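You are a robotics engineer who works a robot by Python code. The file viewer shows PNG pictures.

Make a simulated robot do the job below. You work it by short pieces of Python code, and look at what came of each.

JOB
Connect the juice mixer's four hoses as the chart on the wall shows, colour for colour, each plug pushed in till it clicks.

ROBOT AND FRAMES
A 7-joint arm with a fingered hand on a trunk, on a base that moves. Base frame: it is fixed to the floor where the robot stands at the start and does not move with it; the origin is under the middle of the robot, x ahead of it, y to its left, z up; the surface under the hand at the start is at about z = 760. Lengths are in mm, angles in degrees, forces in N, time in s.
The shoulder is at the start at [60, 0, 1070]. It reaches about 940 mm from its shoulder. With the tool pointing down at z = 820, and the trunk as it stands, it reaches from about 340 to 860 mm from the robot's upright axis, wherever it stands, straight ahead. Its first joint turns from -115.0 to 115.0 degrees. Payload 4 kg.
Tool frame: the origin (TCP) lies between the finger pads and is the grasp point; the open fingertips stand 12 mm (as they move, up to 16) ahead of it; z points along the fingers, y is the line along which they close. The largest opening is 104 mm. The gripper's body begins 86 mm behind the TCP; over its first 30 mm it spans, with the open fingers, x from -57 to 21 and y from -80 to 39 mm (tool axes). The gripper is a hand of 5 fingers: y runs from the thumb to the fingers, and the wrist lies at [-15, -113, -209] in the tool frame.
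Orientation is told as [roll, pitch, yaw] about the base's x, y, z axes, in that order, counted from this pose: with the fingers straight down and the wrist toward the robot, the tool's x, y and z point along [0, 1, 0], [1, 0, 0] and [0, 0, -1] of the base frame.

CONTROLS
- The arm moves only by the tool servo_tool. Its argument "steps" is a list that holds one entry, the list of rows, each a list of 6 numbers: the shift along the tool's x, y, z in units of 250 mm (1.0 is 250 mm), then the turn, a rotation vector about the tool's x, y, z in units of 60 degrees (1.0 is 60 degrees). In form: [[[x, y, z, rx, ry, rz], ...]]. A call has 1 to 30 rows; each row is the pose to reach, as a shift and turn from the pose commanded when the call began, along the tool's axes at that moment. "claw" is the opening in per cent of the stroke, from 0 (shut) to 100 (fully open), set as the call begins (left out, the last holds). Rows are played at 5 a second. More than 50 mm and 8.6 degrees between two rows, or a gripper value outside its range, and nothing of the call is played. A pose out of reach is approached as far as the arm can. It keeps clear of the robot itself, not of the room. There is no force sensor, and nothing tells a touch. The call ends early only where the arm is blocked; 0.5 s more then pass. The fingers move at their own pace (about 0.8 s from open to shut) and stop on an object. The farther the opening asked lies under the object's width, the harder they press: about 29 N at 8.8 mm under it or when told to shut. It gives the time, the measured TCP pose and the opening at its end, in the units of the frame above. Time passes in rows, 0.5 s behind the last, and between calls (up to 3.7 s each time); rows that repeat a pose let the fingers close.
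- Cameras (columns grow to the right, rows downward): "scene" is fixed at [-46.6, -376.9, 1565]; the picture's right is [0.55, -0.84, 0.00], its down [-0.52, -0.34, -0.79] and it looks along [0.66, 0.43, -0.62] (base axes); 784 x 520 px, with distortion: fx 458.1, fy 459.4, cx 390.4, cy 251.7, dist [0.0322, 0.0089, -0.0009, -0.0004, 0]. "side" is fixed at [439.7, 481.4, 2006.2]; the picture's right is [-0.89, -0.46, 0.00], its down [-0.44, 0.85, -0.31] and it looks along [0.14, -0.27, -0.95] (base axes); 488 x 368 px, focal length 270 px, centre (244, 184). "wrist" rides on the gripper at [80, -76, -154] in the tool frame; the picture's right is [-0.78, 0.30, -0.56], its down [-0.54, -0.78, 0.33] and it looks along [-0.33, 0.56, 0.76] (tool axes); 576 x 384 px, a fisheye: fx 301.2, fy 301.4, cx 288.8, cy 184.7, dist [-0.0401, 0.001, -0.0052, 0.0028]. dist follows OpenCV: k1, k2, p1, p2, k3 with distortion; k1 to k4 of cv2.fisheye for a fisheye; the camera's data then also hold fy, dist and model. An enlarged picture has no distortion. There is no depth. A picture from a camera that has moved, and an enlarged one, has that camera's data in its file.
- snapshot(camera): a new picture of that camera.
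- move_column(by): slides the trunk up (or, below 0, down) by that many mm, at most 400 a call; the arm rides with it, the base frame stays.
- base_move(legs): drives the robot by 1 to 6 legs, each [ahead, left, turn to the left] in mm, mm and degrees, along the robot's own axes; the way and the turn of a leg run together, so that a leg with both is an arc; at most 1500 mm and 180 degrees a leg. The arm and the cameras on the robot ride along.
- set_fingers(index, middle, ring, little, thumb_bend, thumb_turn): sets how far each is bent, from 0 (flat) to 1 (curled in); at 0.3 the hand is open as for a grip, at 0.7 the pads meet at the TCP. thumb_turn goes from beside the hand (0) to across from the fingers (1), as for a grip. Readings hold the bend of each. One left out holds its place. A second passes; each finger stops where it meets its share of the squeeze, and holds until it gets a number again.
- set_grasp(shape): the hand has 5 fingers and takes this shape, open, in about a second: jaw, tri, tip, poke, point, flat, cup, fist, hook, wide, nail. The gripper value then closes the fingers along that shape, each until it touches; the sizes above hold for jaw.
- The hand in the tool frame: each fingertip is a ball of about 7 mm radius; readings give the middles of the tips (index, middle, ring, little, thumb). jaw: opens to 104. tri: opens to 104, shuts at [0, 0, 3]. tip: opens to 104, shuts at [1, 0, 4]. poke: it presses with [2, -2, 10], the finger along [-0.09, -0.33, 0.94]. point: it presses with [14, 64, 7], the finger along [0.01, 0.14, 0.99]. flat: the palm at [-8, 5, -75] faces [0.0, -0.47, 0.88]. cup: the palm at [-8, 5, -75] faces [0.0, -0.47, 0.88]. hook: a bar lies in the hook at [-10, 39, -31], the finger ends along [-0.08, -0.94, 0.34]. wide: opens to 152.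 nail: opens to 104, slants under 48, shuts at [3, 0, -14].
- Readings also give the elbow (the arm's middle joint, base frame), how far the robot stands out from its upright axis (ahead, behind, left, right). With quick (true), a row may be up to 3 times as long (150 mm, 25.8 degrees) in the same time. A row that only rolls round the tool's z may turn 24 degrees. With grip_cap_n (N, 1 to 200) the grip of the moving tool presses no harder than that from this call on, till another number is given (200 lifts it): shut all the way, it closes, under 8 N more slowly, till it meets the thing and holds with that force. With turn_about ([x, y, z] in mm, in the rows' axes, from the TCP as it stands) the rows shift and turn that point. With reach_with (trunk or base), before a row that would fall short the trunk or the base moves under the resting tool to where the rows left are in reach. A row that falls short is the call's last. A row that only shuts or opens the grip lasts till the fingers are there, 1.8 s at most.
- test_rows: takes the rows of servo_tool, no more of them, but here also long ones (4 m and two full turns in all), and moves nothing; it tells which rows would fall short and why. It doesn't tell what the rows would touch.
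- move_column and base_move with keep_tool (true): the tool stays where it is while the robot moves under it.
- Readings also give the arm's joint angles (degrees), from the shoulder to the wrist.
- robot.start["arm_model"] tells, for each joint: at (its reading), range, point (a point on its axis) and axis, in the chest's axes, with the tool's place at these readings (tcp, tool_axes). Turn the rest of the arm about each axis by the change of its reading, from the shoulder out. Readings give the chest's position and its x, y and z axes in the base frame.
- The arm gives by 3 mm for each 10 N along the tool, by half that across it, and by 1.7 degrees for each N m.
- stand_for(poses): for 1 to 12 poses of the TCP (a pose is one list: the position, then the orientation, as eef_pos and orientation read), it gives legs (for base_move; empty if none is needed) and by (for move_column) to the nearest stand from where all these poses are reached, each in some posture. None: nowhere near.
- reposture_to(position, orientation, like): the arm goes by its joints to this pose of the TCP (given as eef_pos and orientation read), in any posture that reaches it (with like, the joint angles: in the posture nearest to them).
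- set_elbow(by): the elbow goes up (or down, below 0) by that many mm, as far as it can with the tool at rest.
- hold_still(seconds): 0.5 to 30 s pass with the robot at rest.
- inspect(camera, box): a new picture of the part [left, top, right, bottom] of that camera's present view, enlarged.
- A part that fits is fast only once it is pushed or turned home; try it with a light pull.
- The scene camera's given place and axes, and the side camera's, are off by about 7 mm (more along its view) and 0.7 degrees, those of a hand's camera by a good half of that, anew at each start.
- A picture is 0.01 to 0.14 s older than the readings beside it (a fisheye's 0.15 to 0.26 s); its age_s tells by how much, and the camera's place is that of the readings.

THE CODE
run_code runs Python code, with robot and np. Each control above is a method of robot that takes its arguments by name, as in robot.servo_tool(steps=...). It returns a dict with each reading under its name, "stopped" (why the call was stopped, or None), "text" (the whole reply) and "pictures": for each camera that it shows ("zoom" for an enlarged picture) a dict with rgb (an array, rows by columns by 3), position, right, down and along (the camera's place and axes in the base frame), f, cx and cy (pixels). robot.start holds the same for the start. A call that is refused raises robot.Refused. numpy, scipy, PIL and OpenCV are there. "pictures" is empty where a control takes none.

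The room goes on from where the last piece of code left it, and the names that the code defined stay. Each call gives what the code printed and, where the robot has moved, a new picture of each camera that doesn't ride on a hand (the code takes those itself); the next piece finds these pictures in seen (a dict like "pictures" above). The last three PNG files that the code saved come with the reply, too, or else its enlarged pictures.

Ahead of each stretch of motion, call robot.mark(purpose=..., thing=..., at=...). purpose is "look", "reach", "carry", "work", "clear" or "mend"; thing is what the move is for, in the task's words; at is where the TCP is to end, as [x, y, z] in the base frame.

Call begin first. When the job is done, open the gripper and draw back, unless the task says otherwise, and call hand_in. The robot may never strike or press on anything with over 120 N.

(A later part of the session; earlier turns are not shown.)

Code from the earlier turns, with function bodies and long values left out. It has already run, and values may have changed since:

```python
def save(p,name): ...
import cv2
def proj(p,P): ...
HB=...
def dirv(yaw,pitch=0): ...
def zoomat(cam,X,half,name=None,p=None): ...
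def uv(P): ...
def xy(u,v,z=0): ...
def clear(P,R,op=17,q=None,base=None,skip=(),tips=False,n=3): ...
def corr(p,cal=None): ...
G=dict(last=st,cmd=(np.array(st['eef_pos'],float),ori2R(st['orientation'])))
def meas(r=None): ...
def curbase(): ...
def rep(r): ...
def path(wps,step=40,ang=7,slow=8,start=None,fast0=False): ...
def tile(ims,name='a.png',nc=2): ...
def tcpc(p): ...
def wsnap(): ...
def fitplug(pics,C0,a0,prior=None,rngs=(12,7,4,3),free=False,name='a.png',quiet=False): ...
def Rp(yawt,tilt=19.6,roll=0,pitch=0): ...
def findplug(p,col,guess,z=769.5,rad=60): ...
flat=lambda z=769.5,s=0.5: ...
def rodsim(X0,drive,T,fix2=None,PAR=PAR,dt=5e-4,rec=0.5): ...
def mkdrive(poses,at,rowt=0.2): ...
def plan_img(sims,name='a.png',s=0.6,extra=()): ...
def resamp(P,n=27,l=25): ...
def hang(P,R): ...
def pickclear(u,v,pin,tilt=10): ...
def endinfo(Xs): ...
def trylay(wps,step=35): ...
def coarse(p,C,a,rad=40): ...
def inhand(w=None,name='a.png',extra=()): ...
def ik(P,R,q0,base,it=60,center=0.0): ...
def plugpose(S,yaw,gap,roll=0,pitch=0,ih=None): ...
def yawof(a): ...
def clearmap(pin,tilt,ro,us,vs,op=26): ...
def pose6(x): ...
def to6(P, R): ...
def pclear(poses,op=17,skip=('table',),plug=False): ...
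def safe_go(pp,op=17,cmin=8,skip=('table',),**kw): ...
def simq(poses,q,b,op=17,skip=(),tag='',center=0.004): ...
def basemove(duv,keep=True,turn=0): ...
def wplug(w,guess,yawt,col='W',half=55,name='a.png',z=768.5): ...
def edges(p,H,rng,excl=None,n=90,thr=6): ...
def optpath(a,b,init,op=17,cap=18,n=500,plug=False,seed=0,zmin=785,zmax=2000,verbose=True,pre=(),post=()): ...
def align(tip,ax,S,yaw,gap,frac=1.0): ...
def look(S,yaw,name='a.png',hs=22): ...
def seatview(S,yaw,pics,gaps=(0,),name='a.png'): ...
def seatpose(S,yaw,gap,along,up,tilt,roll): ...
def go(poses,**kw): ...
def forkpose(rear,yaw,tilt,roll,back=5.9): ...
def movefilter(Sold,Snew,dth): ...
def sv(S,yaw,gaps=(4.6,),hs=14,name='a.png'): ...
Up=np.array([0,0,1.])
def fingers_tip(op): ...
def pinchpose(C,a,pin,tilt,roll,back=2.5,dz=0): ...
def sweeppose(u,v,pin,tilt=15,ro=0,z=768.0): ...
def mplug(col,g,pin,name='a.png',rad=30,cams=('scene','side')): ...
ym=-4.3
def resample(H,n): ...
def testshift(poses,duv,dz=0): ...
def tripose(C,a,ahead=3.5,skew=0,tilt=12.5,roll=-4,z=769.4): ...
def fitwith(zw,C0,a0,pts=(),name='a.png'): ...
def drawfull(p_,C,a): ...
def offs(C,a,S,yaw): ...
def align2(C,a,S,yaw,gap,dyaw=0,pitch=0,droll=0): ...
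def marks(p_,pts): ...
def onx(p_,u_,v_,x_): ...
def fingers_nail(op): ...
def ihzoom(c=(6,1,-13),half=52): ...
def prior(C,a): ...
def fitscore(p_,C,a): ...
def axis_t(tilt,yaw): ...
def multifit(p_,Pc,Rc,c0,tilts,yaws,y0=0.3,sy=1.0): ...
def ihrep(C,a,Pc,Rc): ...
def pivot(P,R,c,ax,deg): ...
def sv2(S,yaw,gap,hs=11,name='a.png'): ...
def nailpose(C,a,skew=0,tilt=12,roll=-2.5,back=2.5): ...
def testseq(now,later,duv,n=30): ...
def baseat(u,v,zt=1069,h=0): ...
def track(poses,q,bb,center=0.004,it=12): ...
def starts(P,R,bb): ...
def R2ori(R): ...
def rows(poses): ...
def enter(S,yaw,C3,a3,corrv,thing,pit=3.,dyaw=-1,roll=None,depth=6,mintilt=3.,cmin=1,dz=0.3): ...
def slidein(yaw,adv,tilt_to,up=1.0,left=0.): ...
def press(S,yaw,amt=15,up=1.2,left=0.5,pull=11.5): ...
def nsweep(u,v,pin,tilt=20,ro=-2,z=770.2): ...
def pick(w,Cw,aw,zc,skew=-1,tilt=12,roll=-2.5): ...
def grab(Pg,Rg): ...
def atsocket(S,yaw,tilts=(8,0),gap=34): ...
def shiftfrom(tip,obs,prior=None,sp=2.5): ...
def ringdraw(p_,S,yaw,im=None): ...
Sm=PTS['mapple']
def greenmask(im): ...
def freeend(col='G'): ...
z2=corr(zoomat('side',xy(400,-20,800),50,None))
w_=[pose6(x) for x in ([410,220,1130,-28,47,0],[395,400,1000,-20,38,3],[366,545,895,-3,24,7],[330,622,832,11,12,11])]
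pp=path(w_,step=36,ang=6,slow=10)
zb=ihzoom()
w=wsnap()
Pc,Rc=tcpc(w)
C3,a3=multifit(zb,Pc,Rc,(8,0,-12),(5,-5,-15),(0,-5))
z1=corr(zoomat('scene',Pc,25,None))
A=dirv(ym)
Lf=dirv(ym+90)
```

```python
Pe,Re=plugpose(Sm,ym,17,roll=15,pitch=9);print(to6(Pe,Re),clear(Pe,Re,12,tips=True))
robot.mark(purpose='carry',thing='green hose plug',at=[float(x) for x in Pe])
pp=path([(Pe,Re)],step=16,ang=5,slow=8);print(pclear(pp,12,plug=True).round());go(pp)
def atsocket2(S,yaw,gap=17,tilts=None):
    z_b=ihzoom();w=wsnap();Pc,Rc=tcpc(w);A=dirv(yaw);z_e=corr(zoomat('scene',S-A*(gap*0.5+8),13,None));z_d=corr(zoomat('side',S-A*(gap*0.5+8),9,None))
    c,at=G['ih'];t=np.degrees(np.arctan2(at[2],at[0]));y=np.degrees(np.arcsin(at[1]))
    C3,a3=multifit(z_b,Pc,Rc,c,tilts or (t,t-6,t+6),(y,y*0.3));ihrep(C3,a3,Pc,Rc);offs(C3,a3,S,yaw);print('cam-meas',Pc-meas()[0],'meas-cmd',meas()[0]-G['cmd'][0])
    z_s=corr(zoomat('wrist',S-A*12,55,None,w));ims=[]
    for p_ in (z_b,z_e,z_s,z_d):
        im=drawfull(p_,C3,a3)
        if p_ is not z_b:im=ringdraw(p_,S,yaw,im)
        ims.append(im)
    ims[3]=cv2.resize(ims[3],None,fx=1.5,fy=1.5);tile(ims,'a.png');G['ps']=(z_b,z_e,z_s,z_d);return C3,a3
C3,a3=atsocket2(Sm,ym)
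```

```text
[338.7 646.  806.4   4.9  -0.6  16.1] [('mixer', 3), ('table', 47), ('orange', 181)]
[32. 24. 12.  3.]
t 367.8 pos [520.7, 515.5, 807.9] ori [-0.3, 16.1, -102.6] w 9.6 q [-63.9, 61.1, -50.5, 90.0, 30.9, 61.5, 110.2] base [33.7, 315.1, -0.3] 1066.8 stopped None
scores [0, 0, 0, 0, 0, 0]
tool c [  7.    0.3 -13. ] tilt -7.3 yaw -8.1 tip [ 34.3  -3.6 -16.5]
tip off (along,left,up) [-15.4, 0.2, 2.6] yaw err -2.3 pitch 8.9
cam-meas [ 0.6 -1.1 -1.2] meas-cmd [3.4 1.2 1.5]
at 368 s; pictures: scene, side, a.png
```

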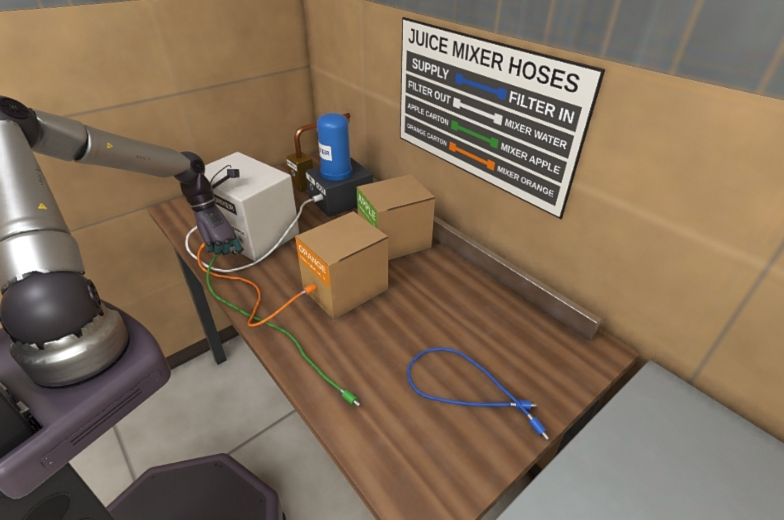

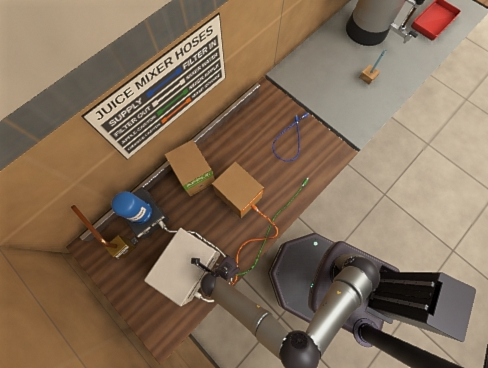

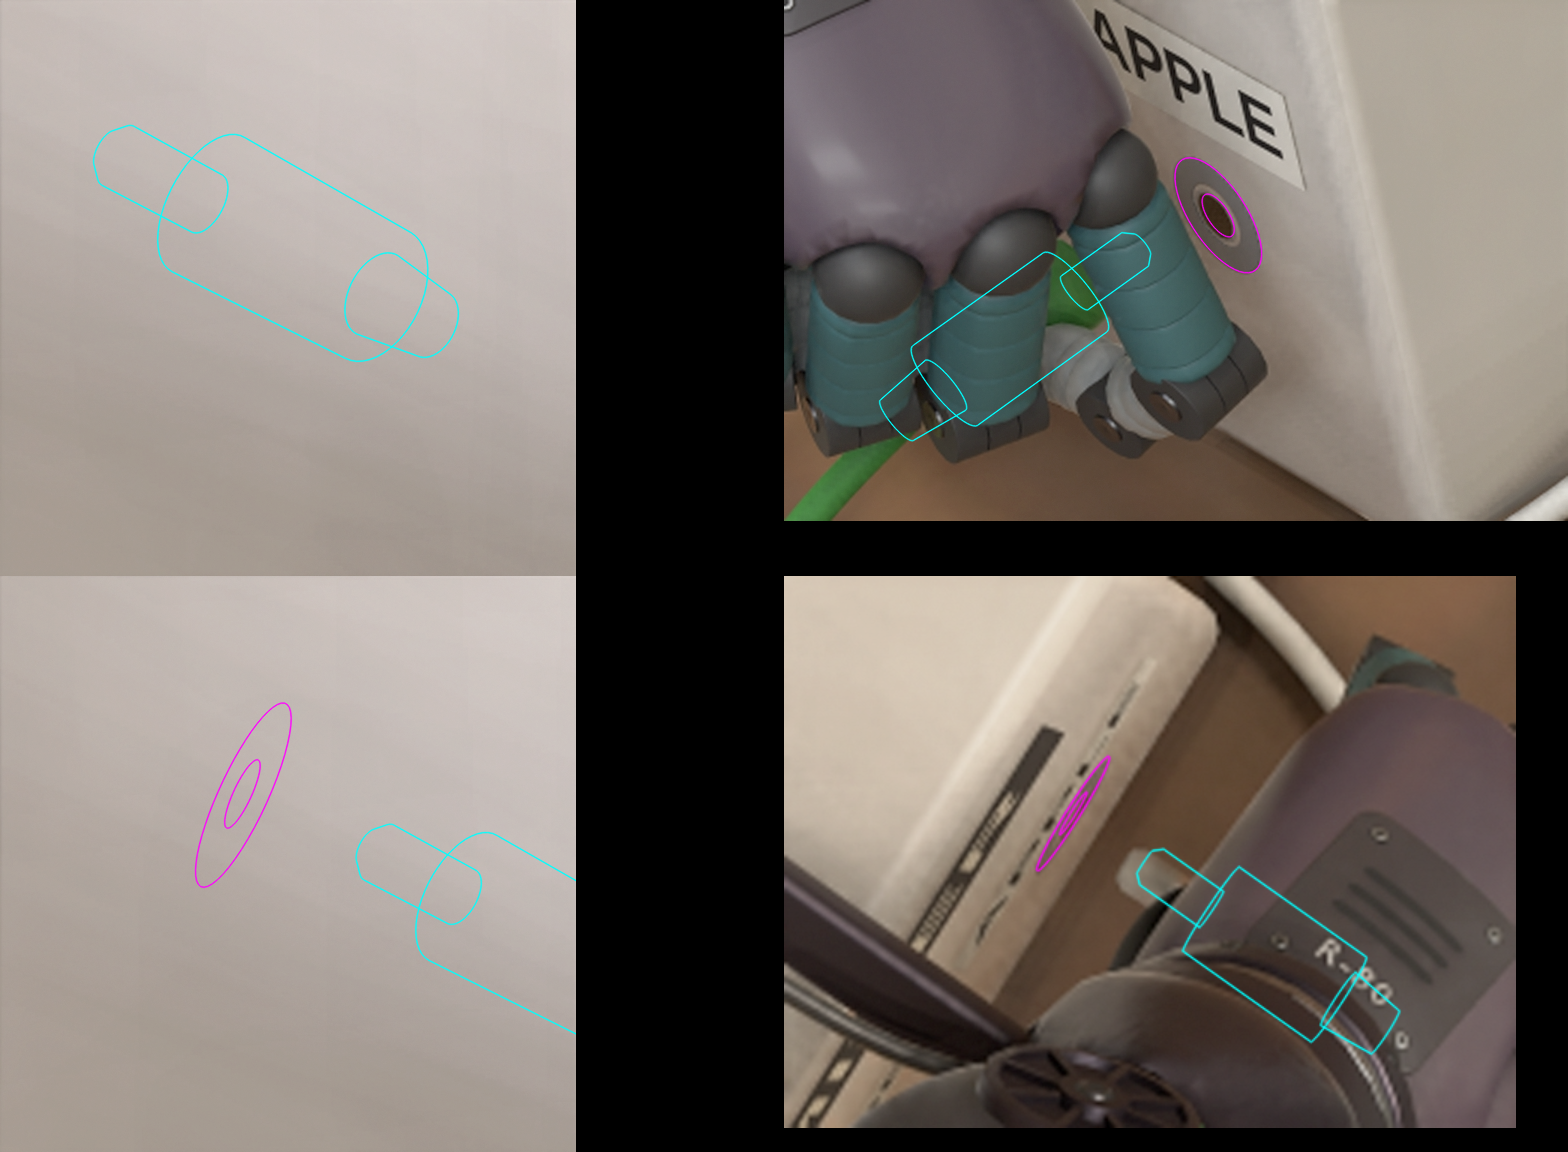

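```python
Pm,Rm=meas();w=wsnap();Pc,Rc=tcpc(w);c,at=G['ih'];C3=Pc+Rc@c;a3=Rc@at;offs(C3,a3,Sm,ym)
z_e=corr(zoomat('scene',C3,11,None));z_d=corr(zoomat('side',C3+a3*25,7,None))
tile([ringdraw(z_e,Sm,ym,drawfull(z_e,C3,a3)),z_e['rgb'],cv2.resize(ringdraw(z_d,Sm,ym,drawfull(z_d,C3,a3)),None,fx=1.6,fy=1.6),cv2.resize(z_d['rgb'],None,fx=1.6,fy=1.6)],'a.png');save(w['rgb'],'b.png')
print(w['position'],uv(w['position']))
```

```text
tip off (along,left,up) [-12.9, 0.5, 0.6] yaw err -2.3 pitch 9.0
[606.8 526.1 975.3] [420.5 684.2]
at 368 s; pictures: a.png, b.png
```

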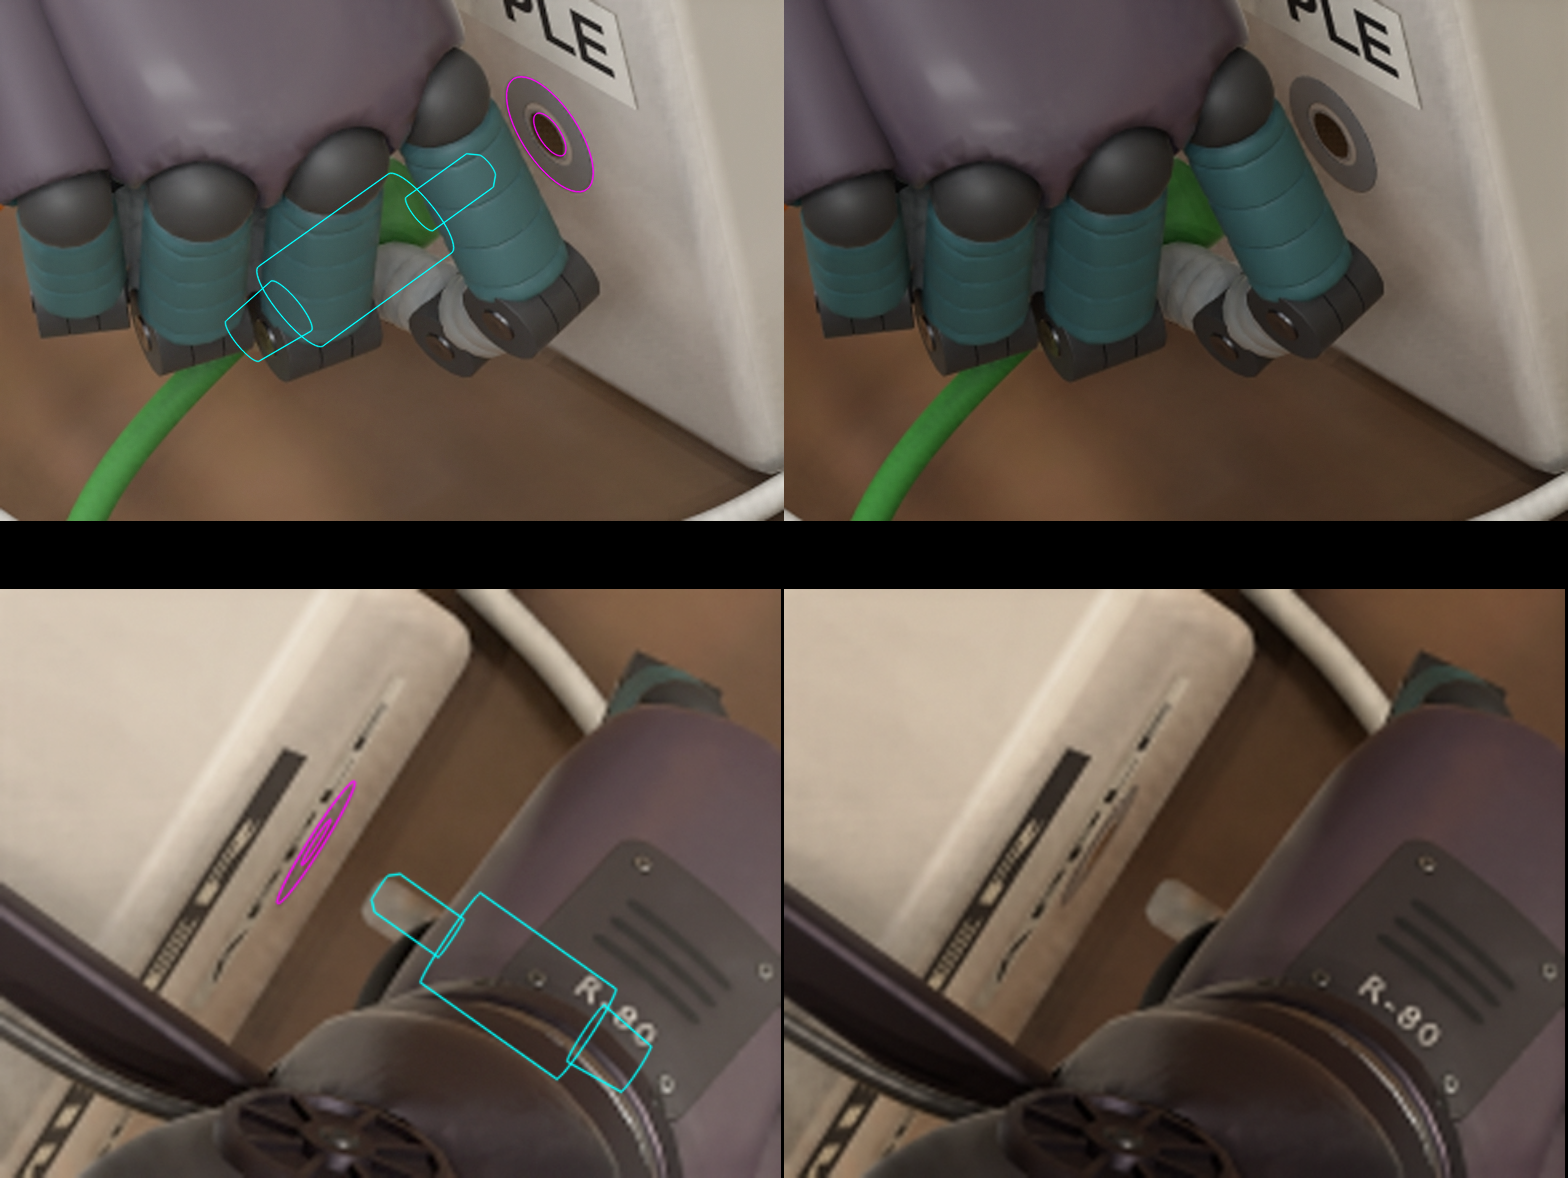

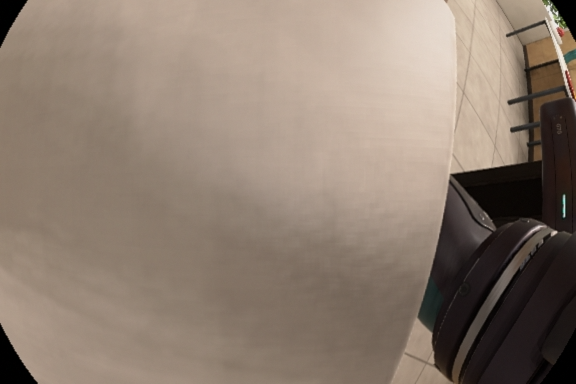

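```python
z_e2=corr(zoomat('scene',C3+a3*8,4,None))
cv_=np.array([-0.3,1.4,1.8])
for nm,d in (('a',np.zeros(3)),):
    pass
def g2(im):return np.clip(255*(im/255.)**0.6,0,255).astype(np.uint8)
z_e2b=dict(z_e2);z_e2b['rgb']=g2(z_e2['rgb'])
tile([drawfull(z_e2b,C3+cv_,a3),z_e2b['rgb'],cv2.resize(ringdraw(z_d,Sm,ym,drawfull(z_d,C3+cv_,a3)),None,fx=1.6,fy=1.6)],'a.png')
for d in (A,Lf,Up):print(proj(z_e2,C3+d)-proj(z_e2,C3),(proj(z_d,C3+d)-proj(z_d,C3))*1.6)
```

```text
[ 4.9 -2.8] [-5.1 -3.3]
[-3.7 -2.2] [-3.3  5.4]
[-1.2 -4.7] [-0.5 -0.1]
at 368 s; pictures: a.png
```

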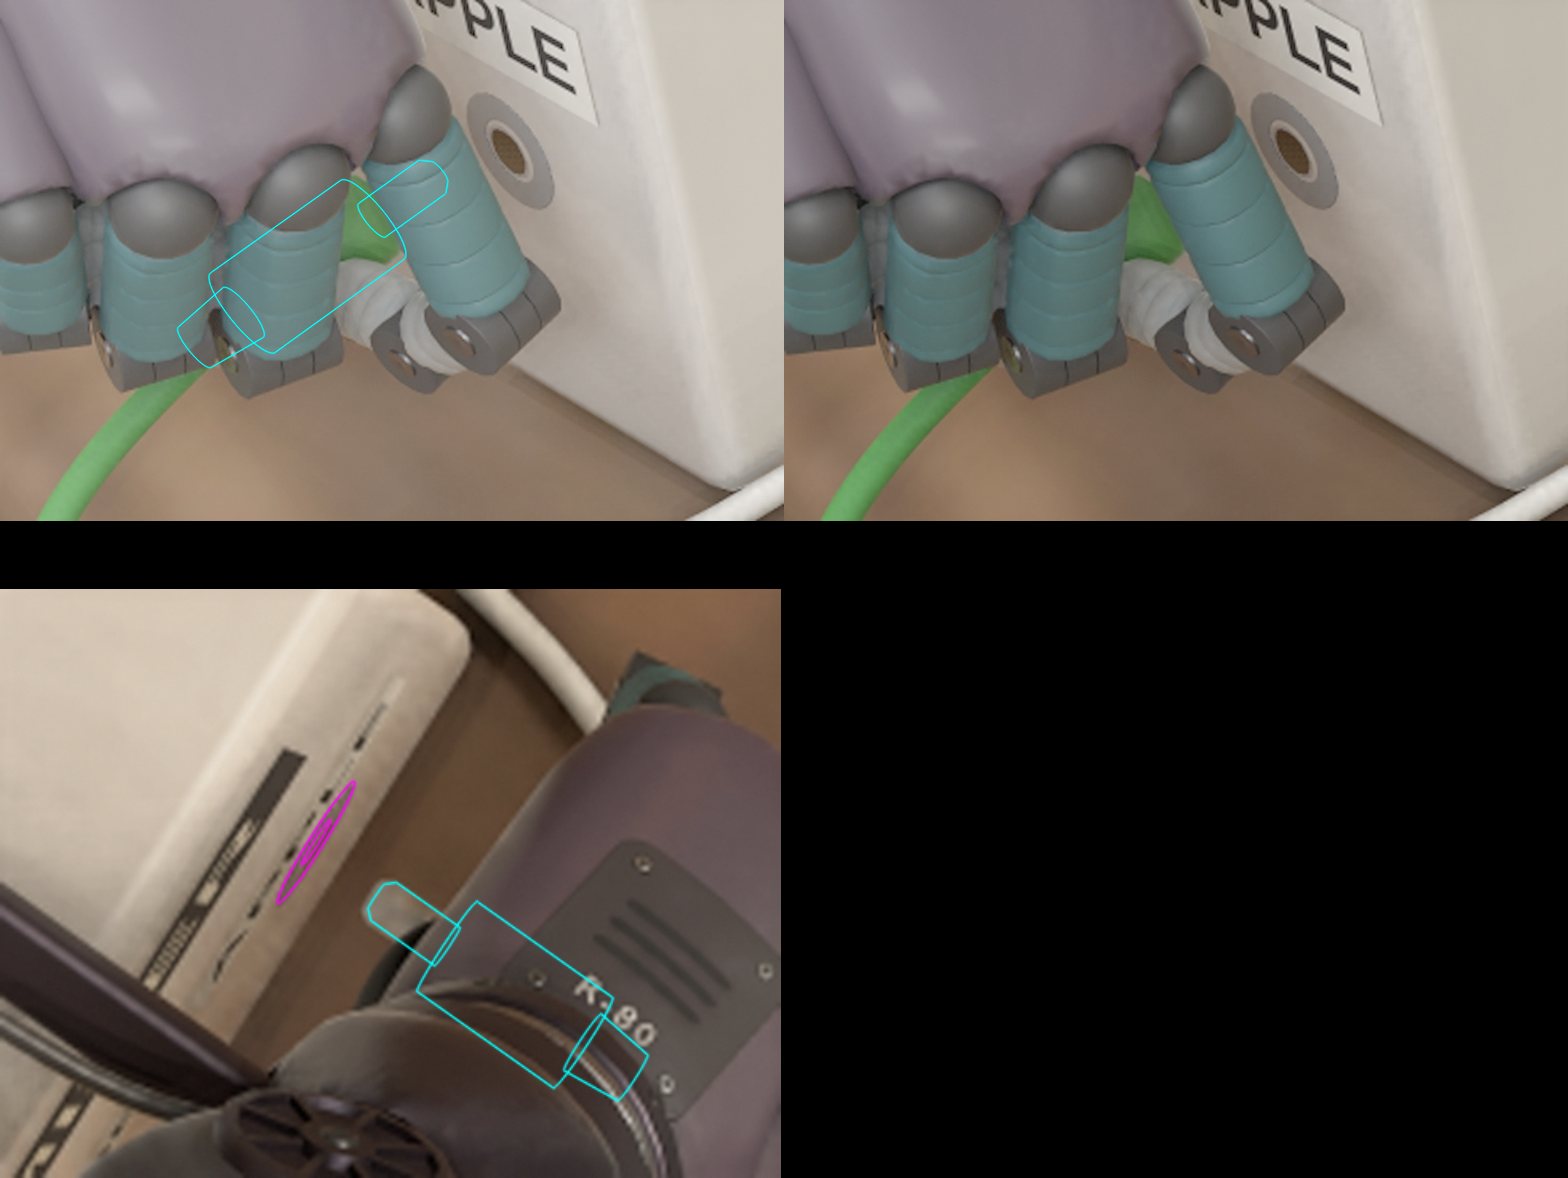

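```python
cv_=np.array([0.6,1.4,2.2])
Pa,Ra=align2(C3+cv_,a3,Sm+[0,0,0.3],ym,0,dyaw=0,pitch=11,droll=2);print(to6(Pa,Ra),to6(*G['cmd']),clear(Pa+A*6+meas()[0]-G['cmd'][0],Ra,12,tips=True,n=1))
d0=meas()[0]-G['cmd'][0];G['c']=G['ih'][0]
robot.mark(purpose='work',thing='green hose plug into the mixer APPLE socket',at=[float(x) for x in Pa+A*14])
go(path([(Pa-A*6,Ra)],step=10,ang=3,slow=6)+[(Pa+A*s_,Ra) for s_ in np.linspace(-3,6,4)])
print('defl change',np.round([(meas()[0]-G['cmd'][0]-d0)@d for d in (A,Lf,Up)],1))
ps_=sv2(Sm,ym,8.2)
```

```text
[352.1 645.8 802.5   8.    1.4  17.9] [338.7 646.  806.4   4.9  -0.6  16.1] [('mixer', 5)]
t 370.2 pos [537.0, 510.5, 803.2] ori [1.3, 17.7, -99.6] w 9.5 q [-61.9, 61.3, -49.7, 89.9, 31.4, 57.8, 107.0] base [33.7, 315.1, -0.3] 1066.7 stopped None
defl change [-2.3 -0.5 -0.8]
cmd [357.9 647.2 802.5   8.    1.4  17.9] meas [358.6 648.4 803.2   7.9   1.3  17.7] cam [358.  649.  802.5   8.    1.2  17.8]
defl along,left,up [1.  1.  0.7] [[11.0, 10.9, -13.3], [4.7, -13.5, -13.9]]
at 370 s; pictures: scene, side, a.png
```

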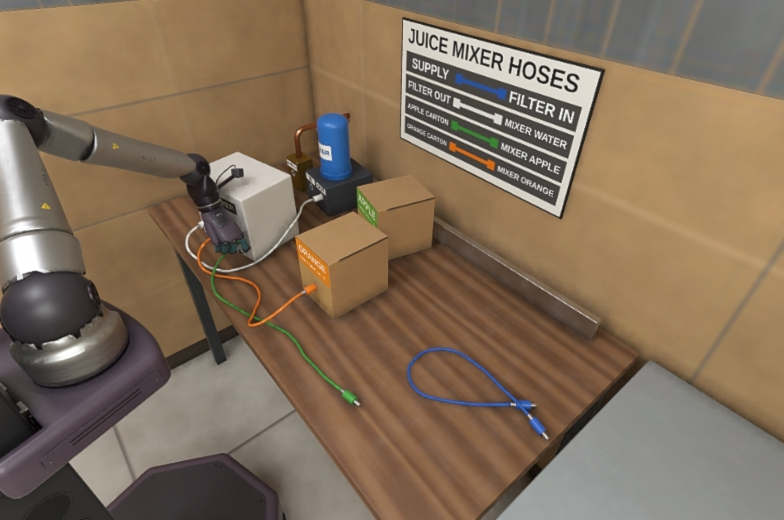

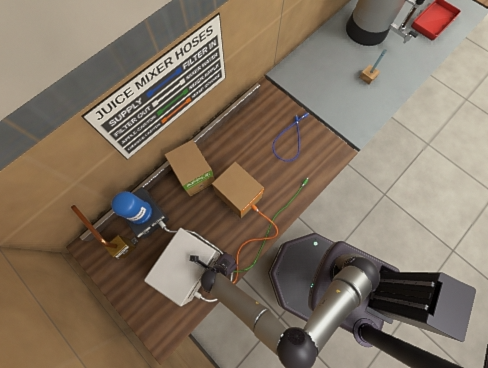

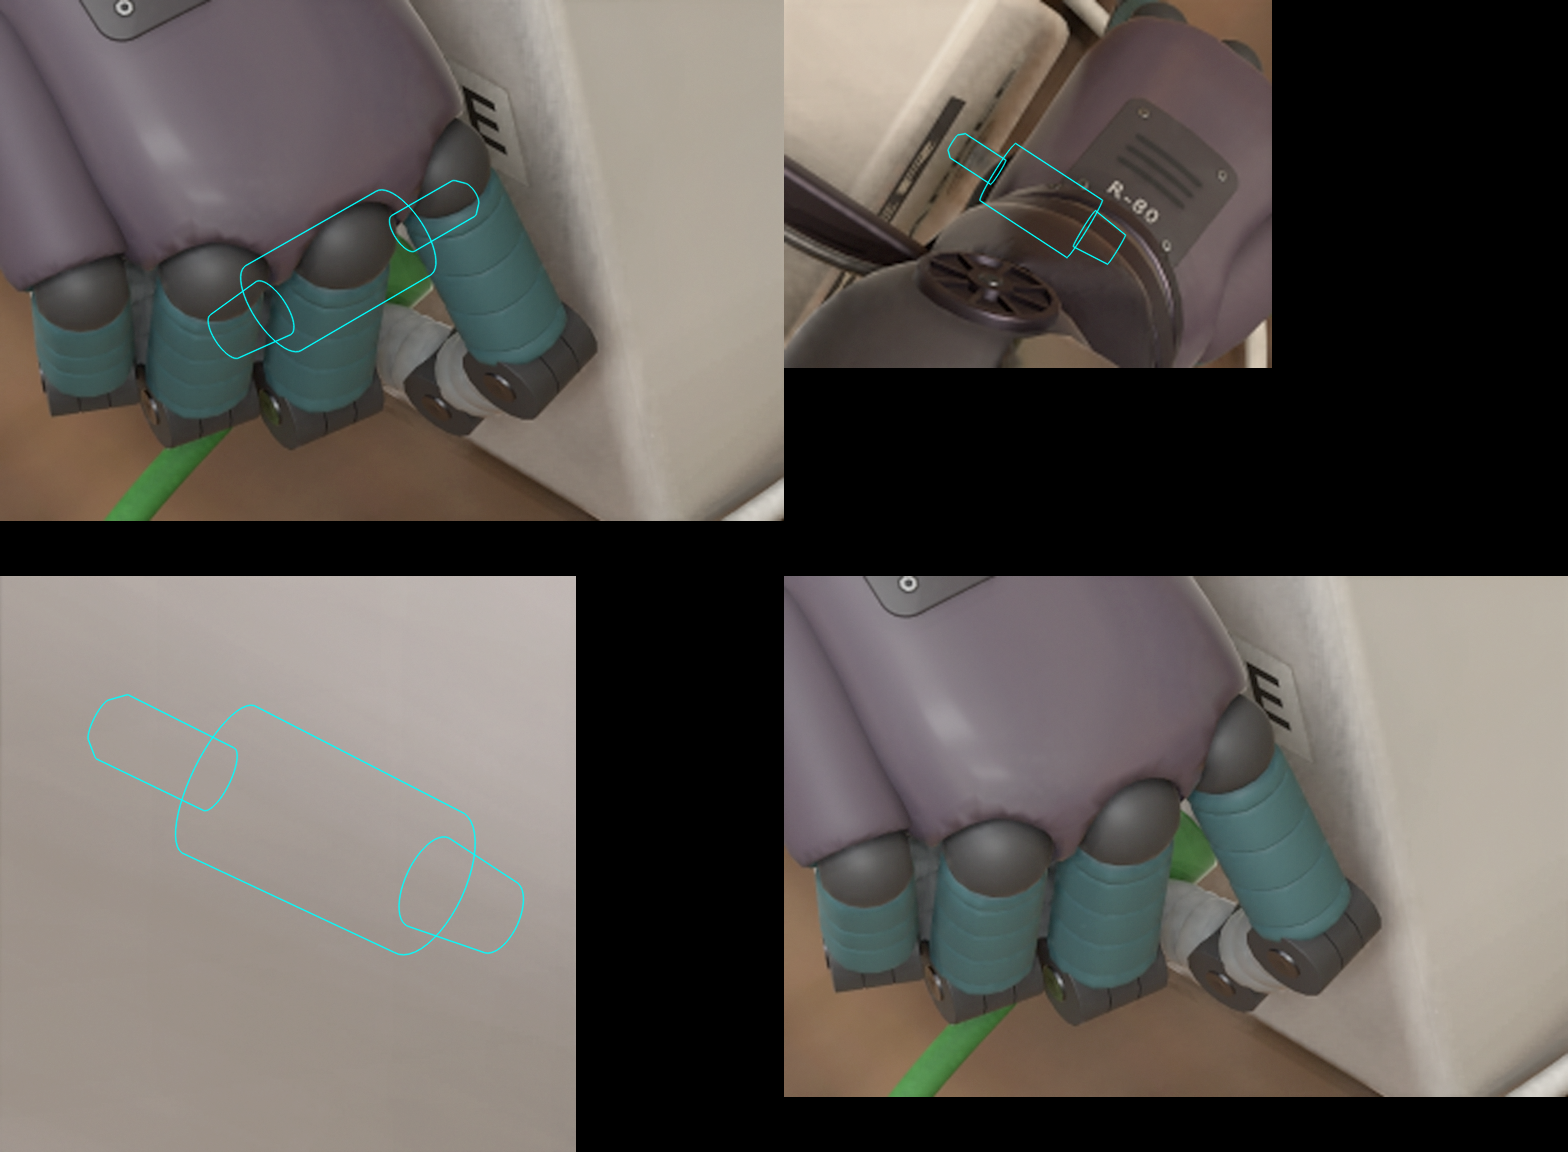

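```python
P0_,R0_=G['cmd'];pp=[(P0_+Up*2,R0_),(P0_+Up*3.8+A*1.5,R0_),(P0_+Up*4.2+A*3.2,R0_)]
n=4
for i in range(1,n+1):
    P_,R_=pivot(P0_+Up*4.2+A*(3.2+1.8*i/n),R0_,(8,-1,-11),R0_[:,1],12*i/n)
    P_,R_=pivot(P_,R_,(8,-1,-11),Up,2.5*i/n);pp.append((P_,R_))
print(to6(*pp[-1]),clear(*pp[-1],12,tips=True,n=1));go(pp,grip_cap_n=9)
ps_=sv2(Sm,ym,4.6)
```

```text
[365.1 648.8 805.4  10.5  13.4  17.9] [('mixer', 18)]
t 372.0 pos [544.0, 510.3, 805.8] ori [13.3, 17.9, -97.0] w 9.6 q [-68.8, 61.5, -53.1, 96.1, 32.3, 46.6, 112.8] base [33.7, 315.1, -0.3] 1066.8 stopped None
cmd [365.1 648.8 805.4  10.5  13.4  17.9] meas [365.4 650.3 805.8  10.5  13.3  17.9] cam [366.2 650.3 806.2  10.5  13.3  17.8]
defl along,left,up [0.6 1.4 0.4] [[3.0, 11.7, -13.8], [3.6, -15.6, -14.8]]
at 372 s; pictures: scene, side, a.png
```

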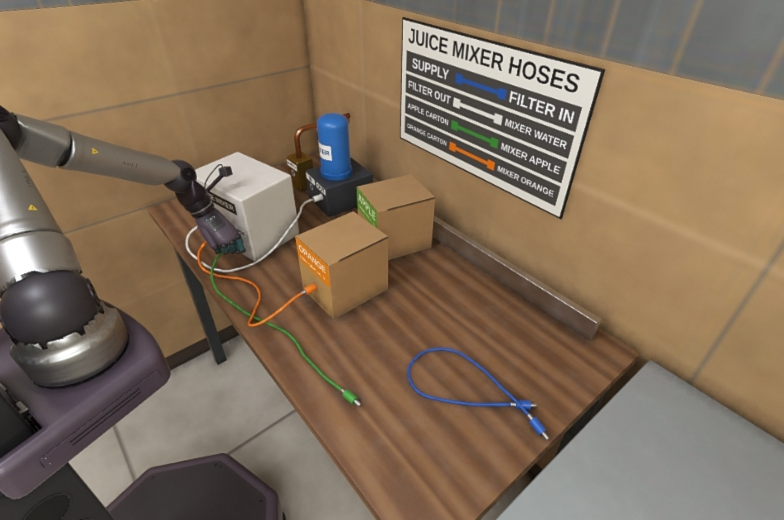

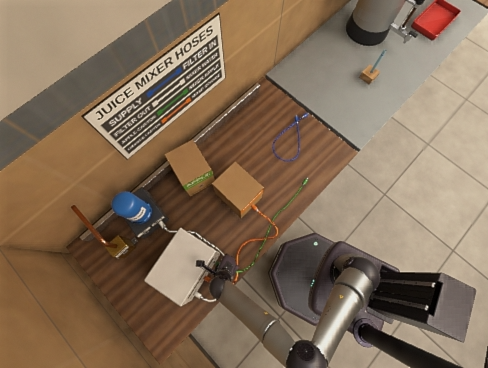

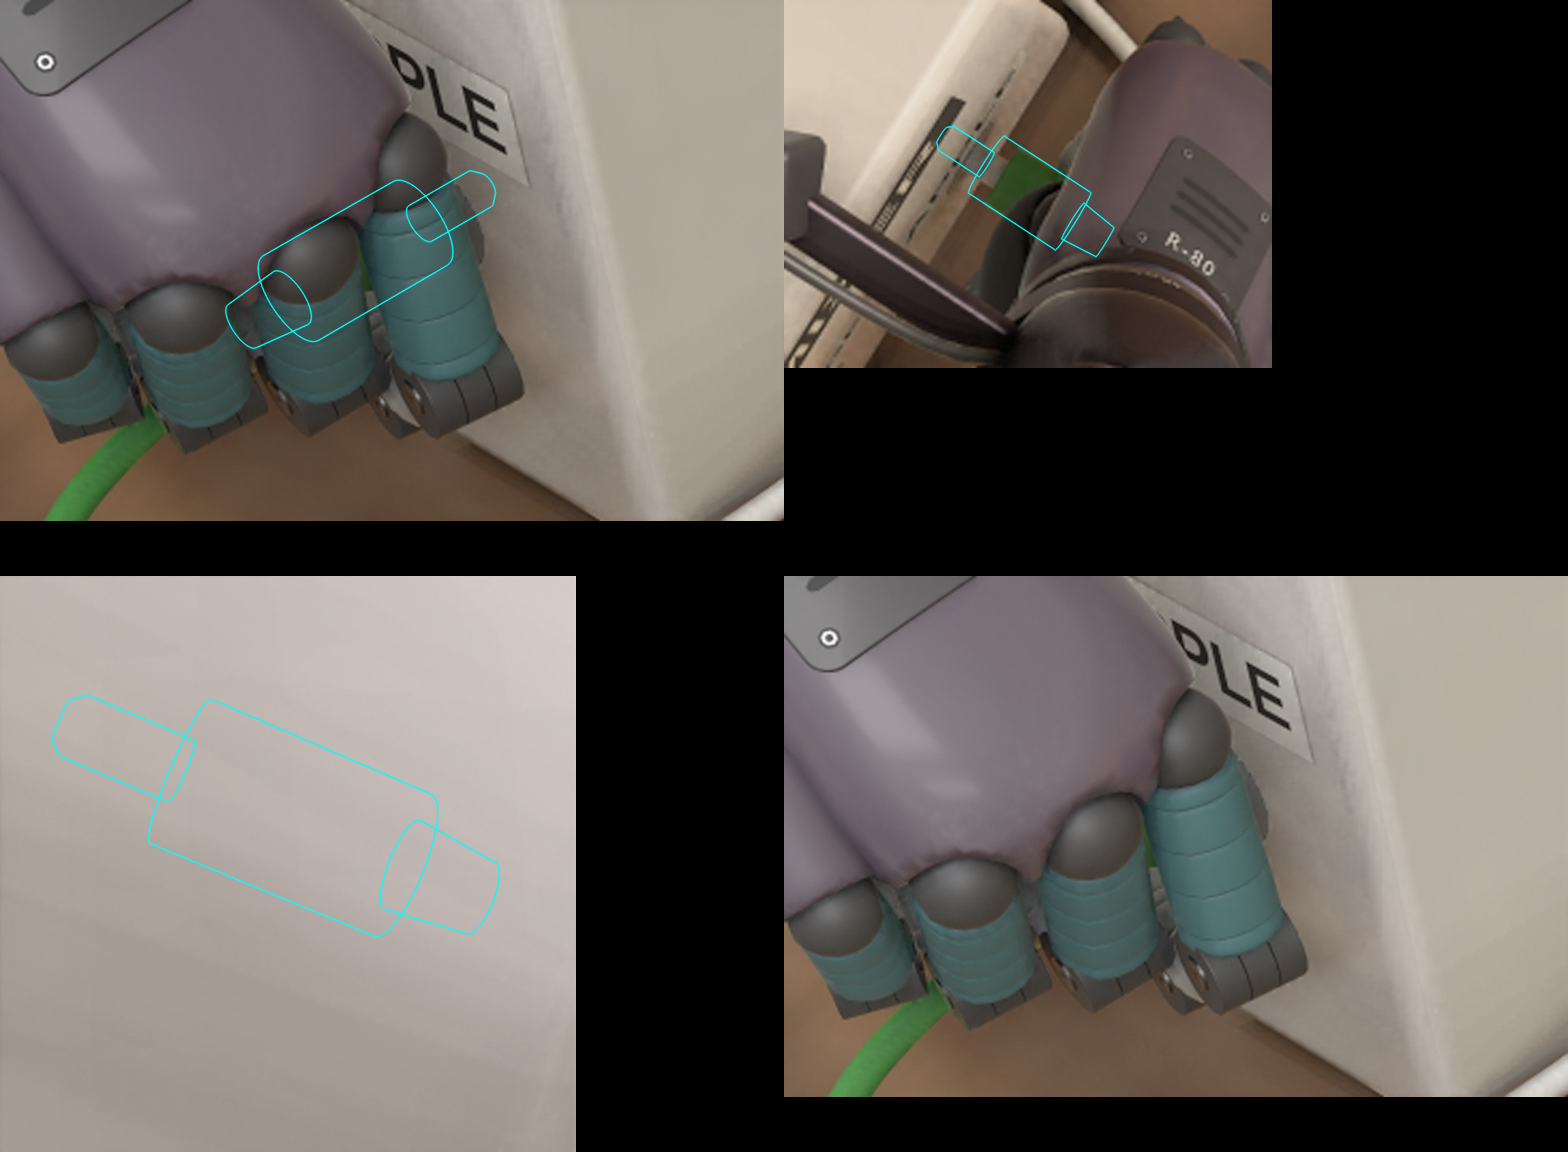

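```python
P0_,R0_=G['cmd'];pp=[(P0_+Up*2.2+A*0.5,R0_),(P0_+Up*3+A*2.5,R0_),(P0_+Up*3+A*5,R0_),(P0_+Up*2.8+A*7,R0_)]
go(pp,grip_cap_n=12)
ps_=sv2(Sm,ym,4.6)
```

```text
t 373.1 pos [548.6, 509.0, 808.0] ori [13.3, 17.8, -97.2] w 10.2 q [-68.1, 61.7, -53.2, 95.3, 32.1, 47.2, 112.7] base [33.6, 315.1, -0.3] 1067.0 stopped None
cmd [371.9 650.4 808.2  10.5  13.4  17.9] meas [370.1 650.4 808.   10.3  13.3  17.8] cam [370.1 652.  808.4  10.3  13.3  17.9]
defl along,left,up [-1.7  0.4 -0.2] [[3.0, 11.8, -12.5], [1.6, -14.4, -15.5]]
at 373 s; pictures: scene, side, a.png
```

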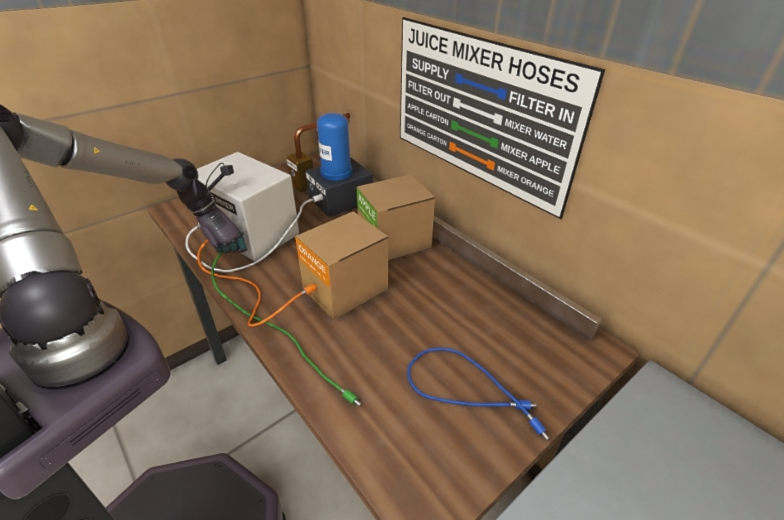

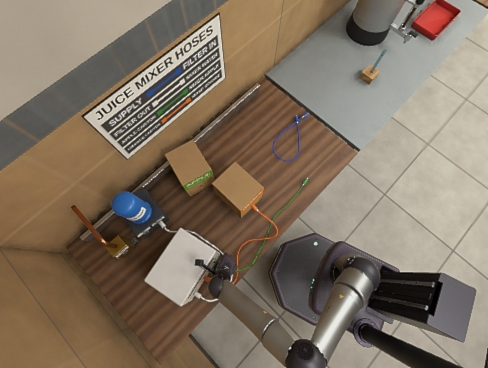

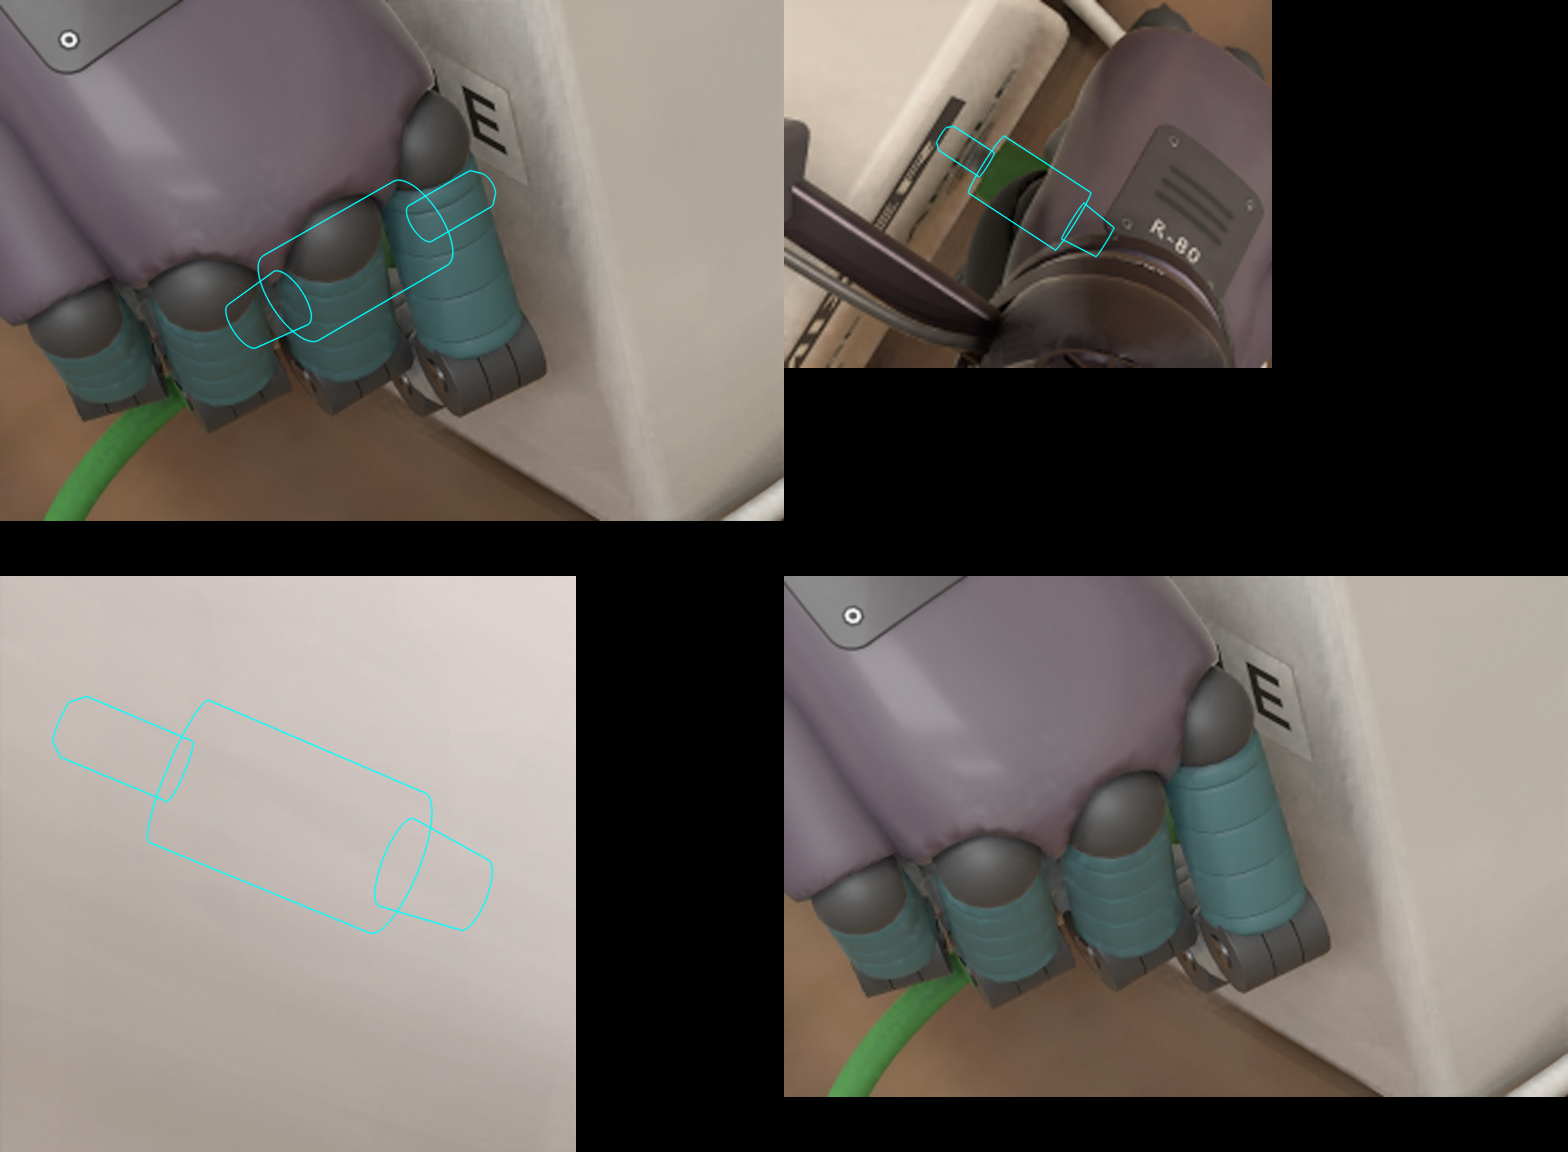

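```python
press(Sm,ym,amt=13.5,up=0.5,left=0.3,pull=13)
ps_=sv2(Sm,ym,0)
```

```text
t 375.1 pos [558.4, 510.3, 809.3] ori [13.3, 17.8, -97.3] w 8.6 q [-66.8, 62.4, -53.1, 93.2, 32.0, 48.2, 112.8] base [33.5, 315.1, -0.3] 1067.2 stopped None
pressed: advance 9.7 defl [-5.6  2.1  0.6] [[3.0, 11.8, -12.5], [0.0, -14.0, -14.6]]
t 376.3 pos [554.1, 510.0, 809.8] ori [13.7, 17.9, -97.1] w 7.8 q [-67.7, 61.8, -53.3, 94.5, 31.9, 47.4, 112.9] base [34.0, 315.1, -0.4] 1066.3 stopped None
cmd [372.4 650.7 808.7  10.5  13.4  17.9] meas [375.1 653.  809.8  10.4  13.7  17.9] cam [376.4 654.4 810.3  10.5  13.5  18. ]
defl along,left,up [3.2 1.7 1.1] [[3.0, 11.8, -12.5], [1.9, -14.0, -16.1]]
at 376 s; pictures: scene, side, a.png
```

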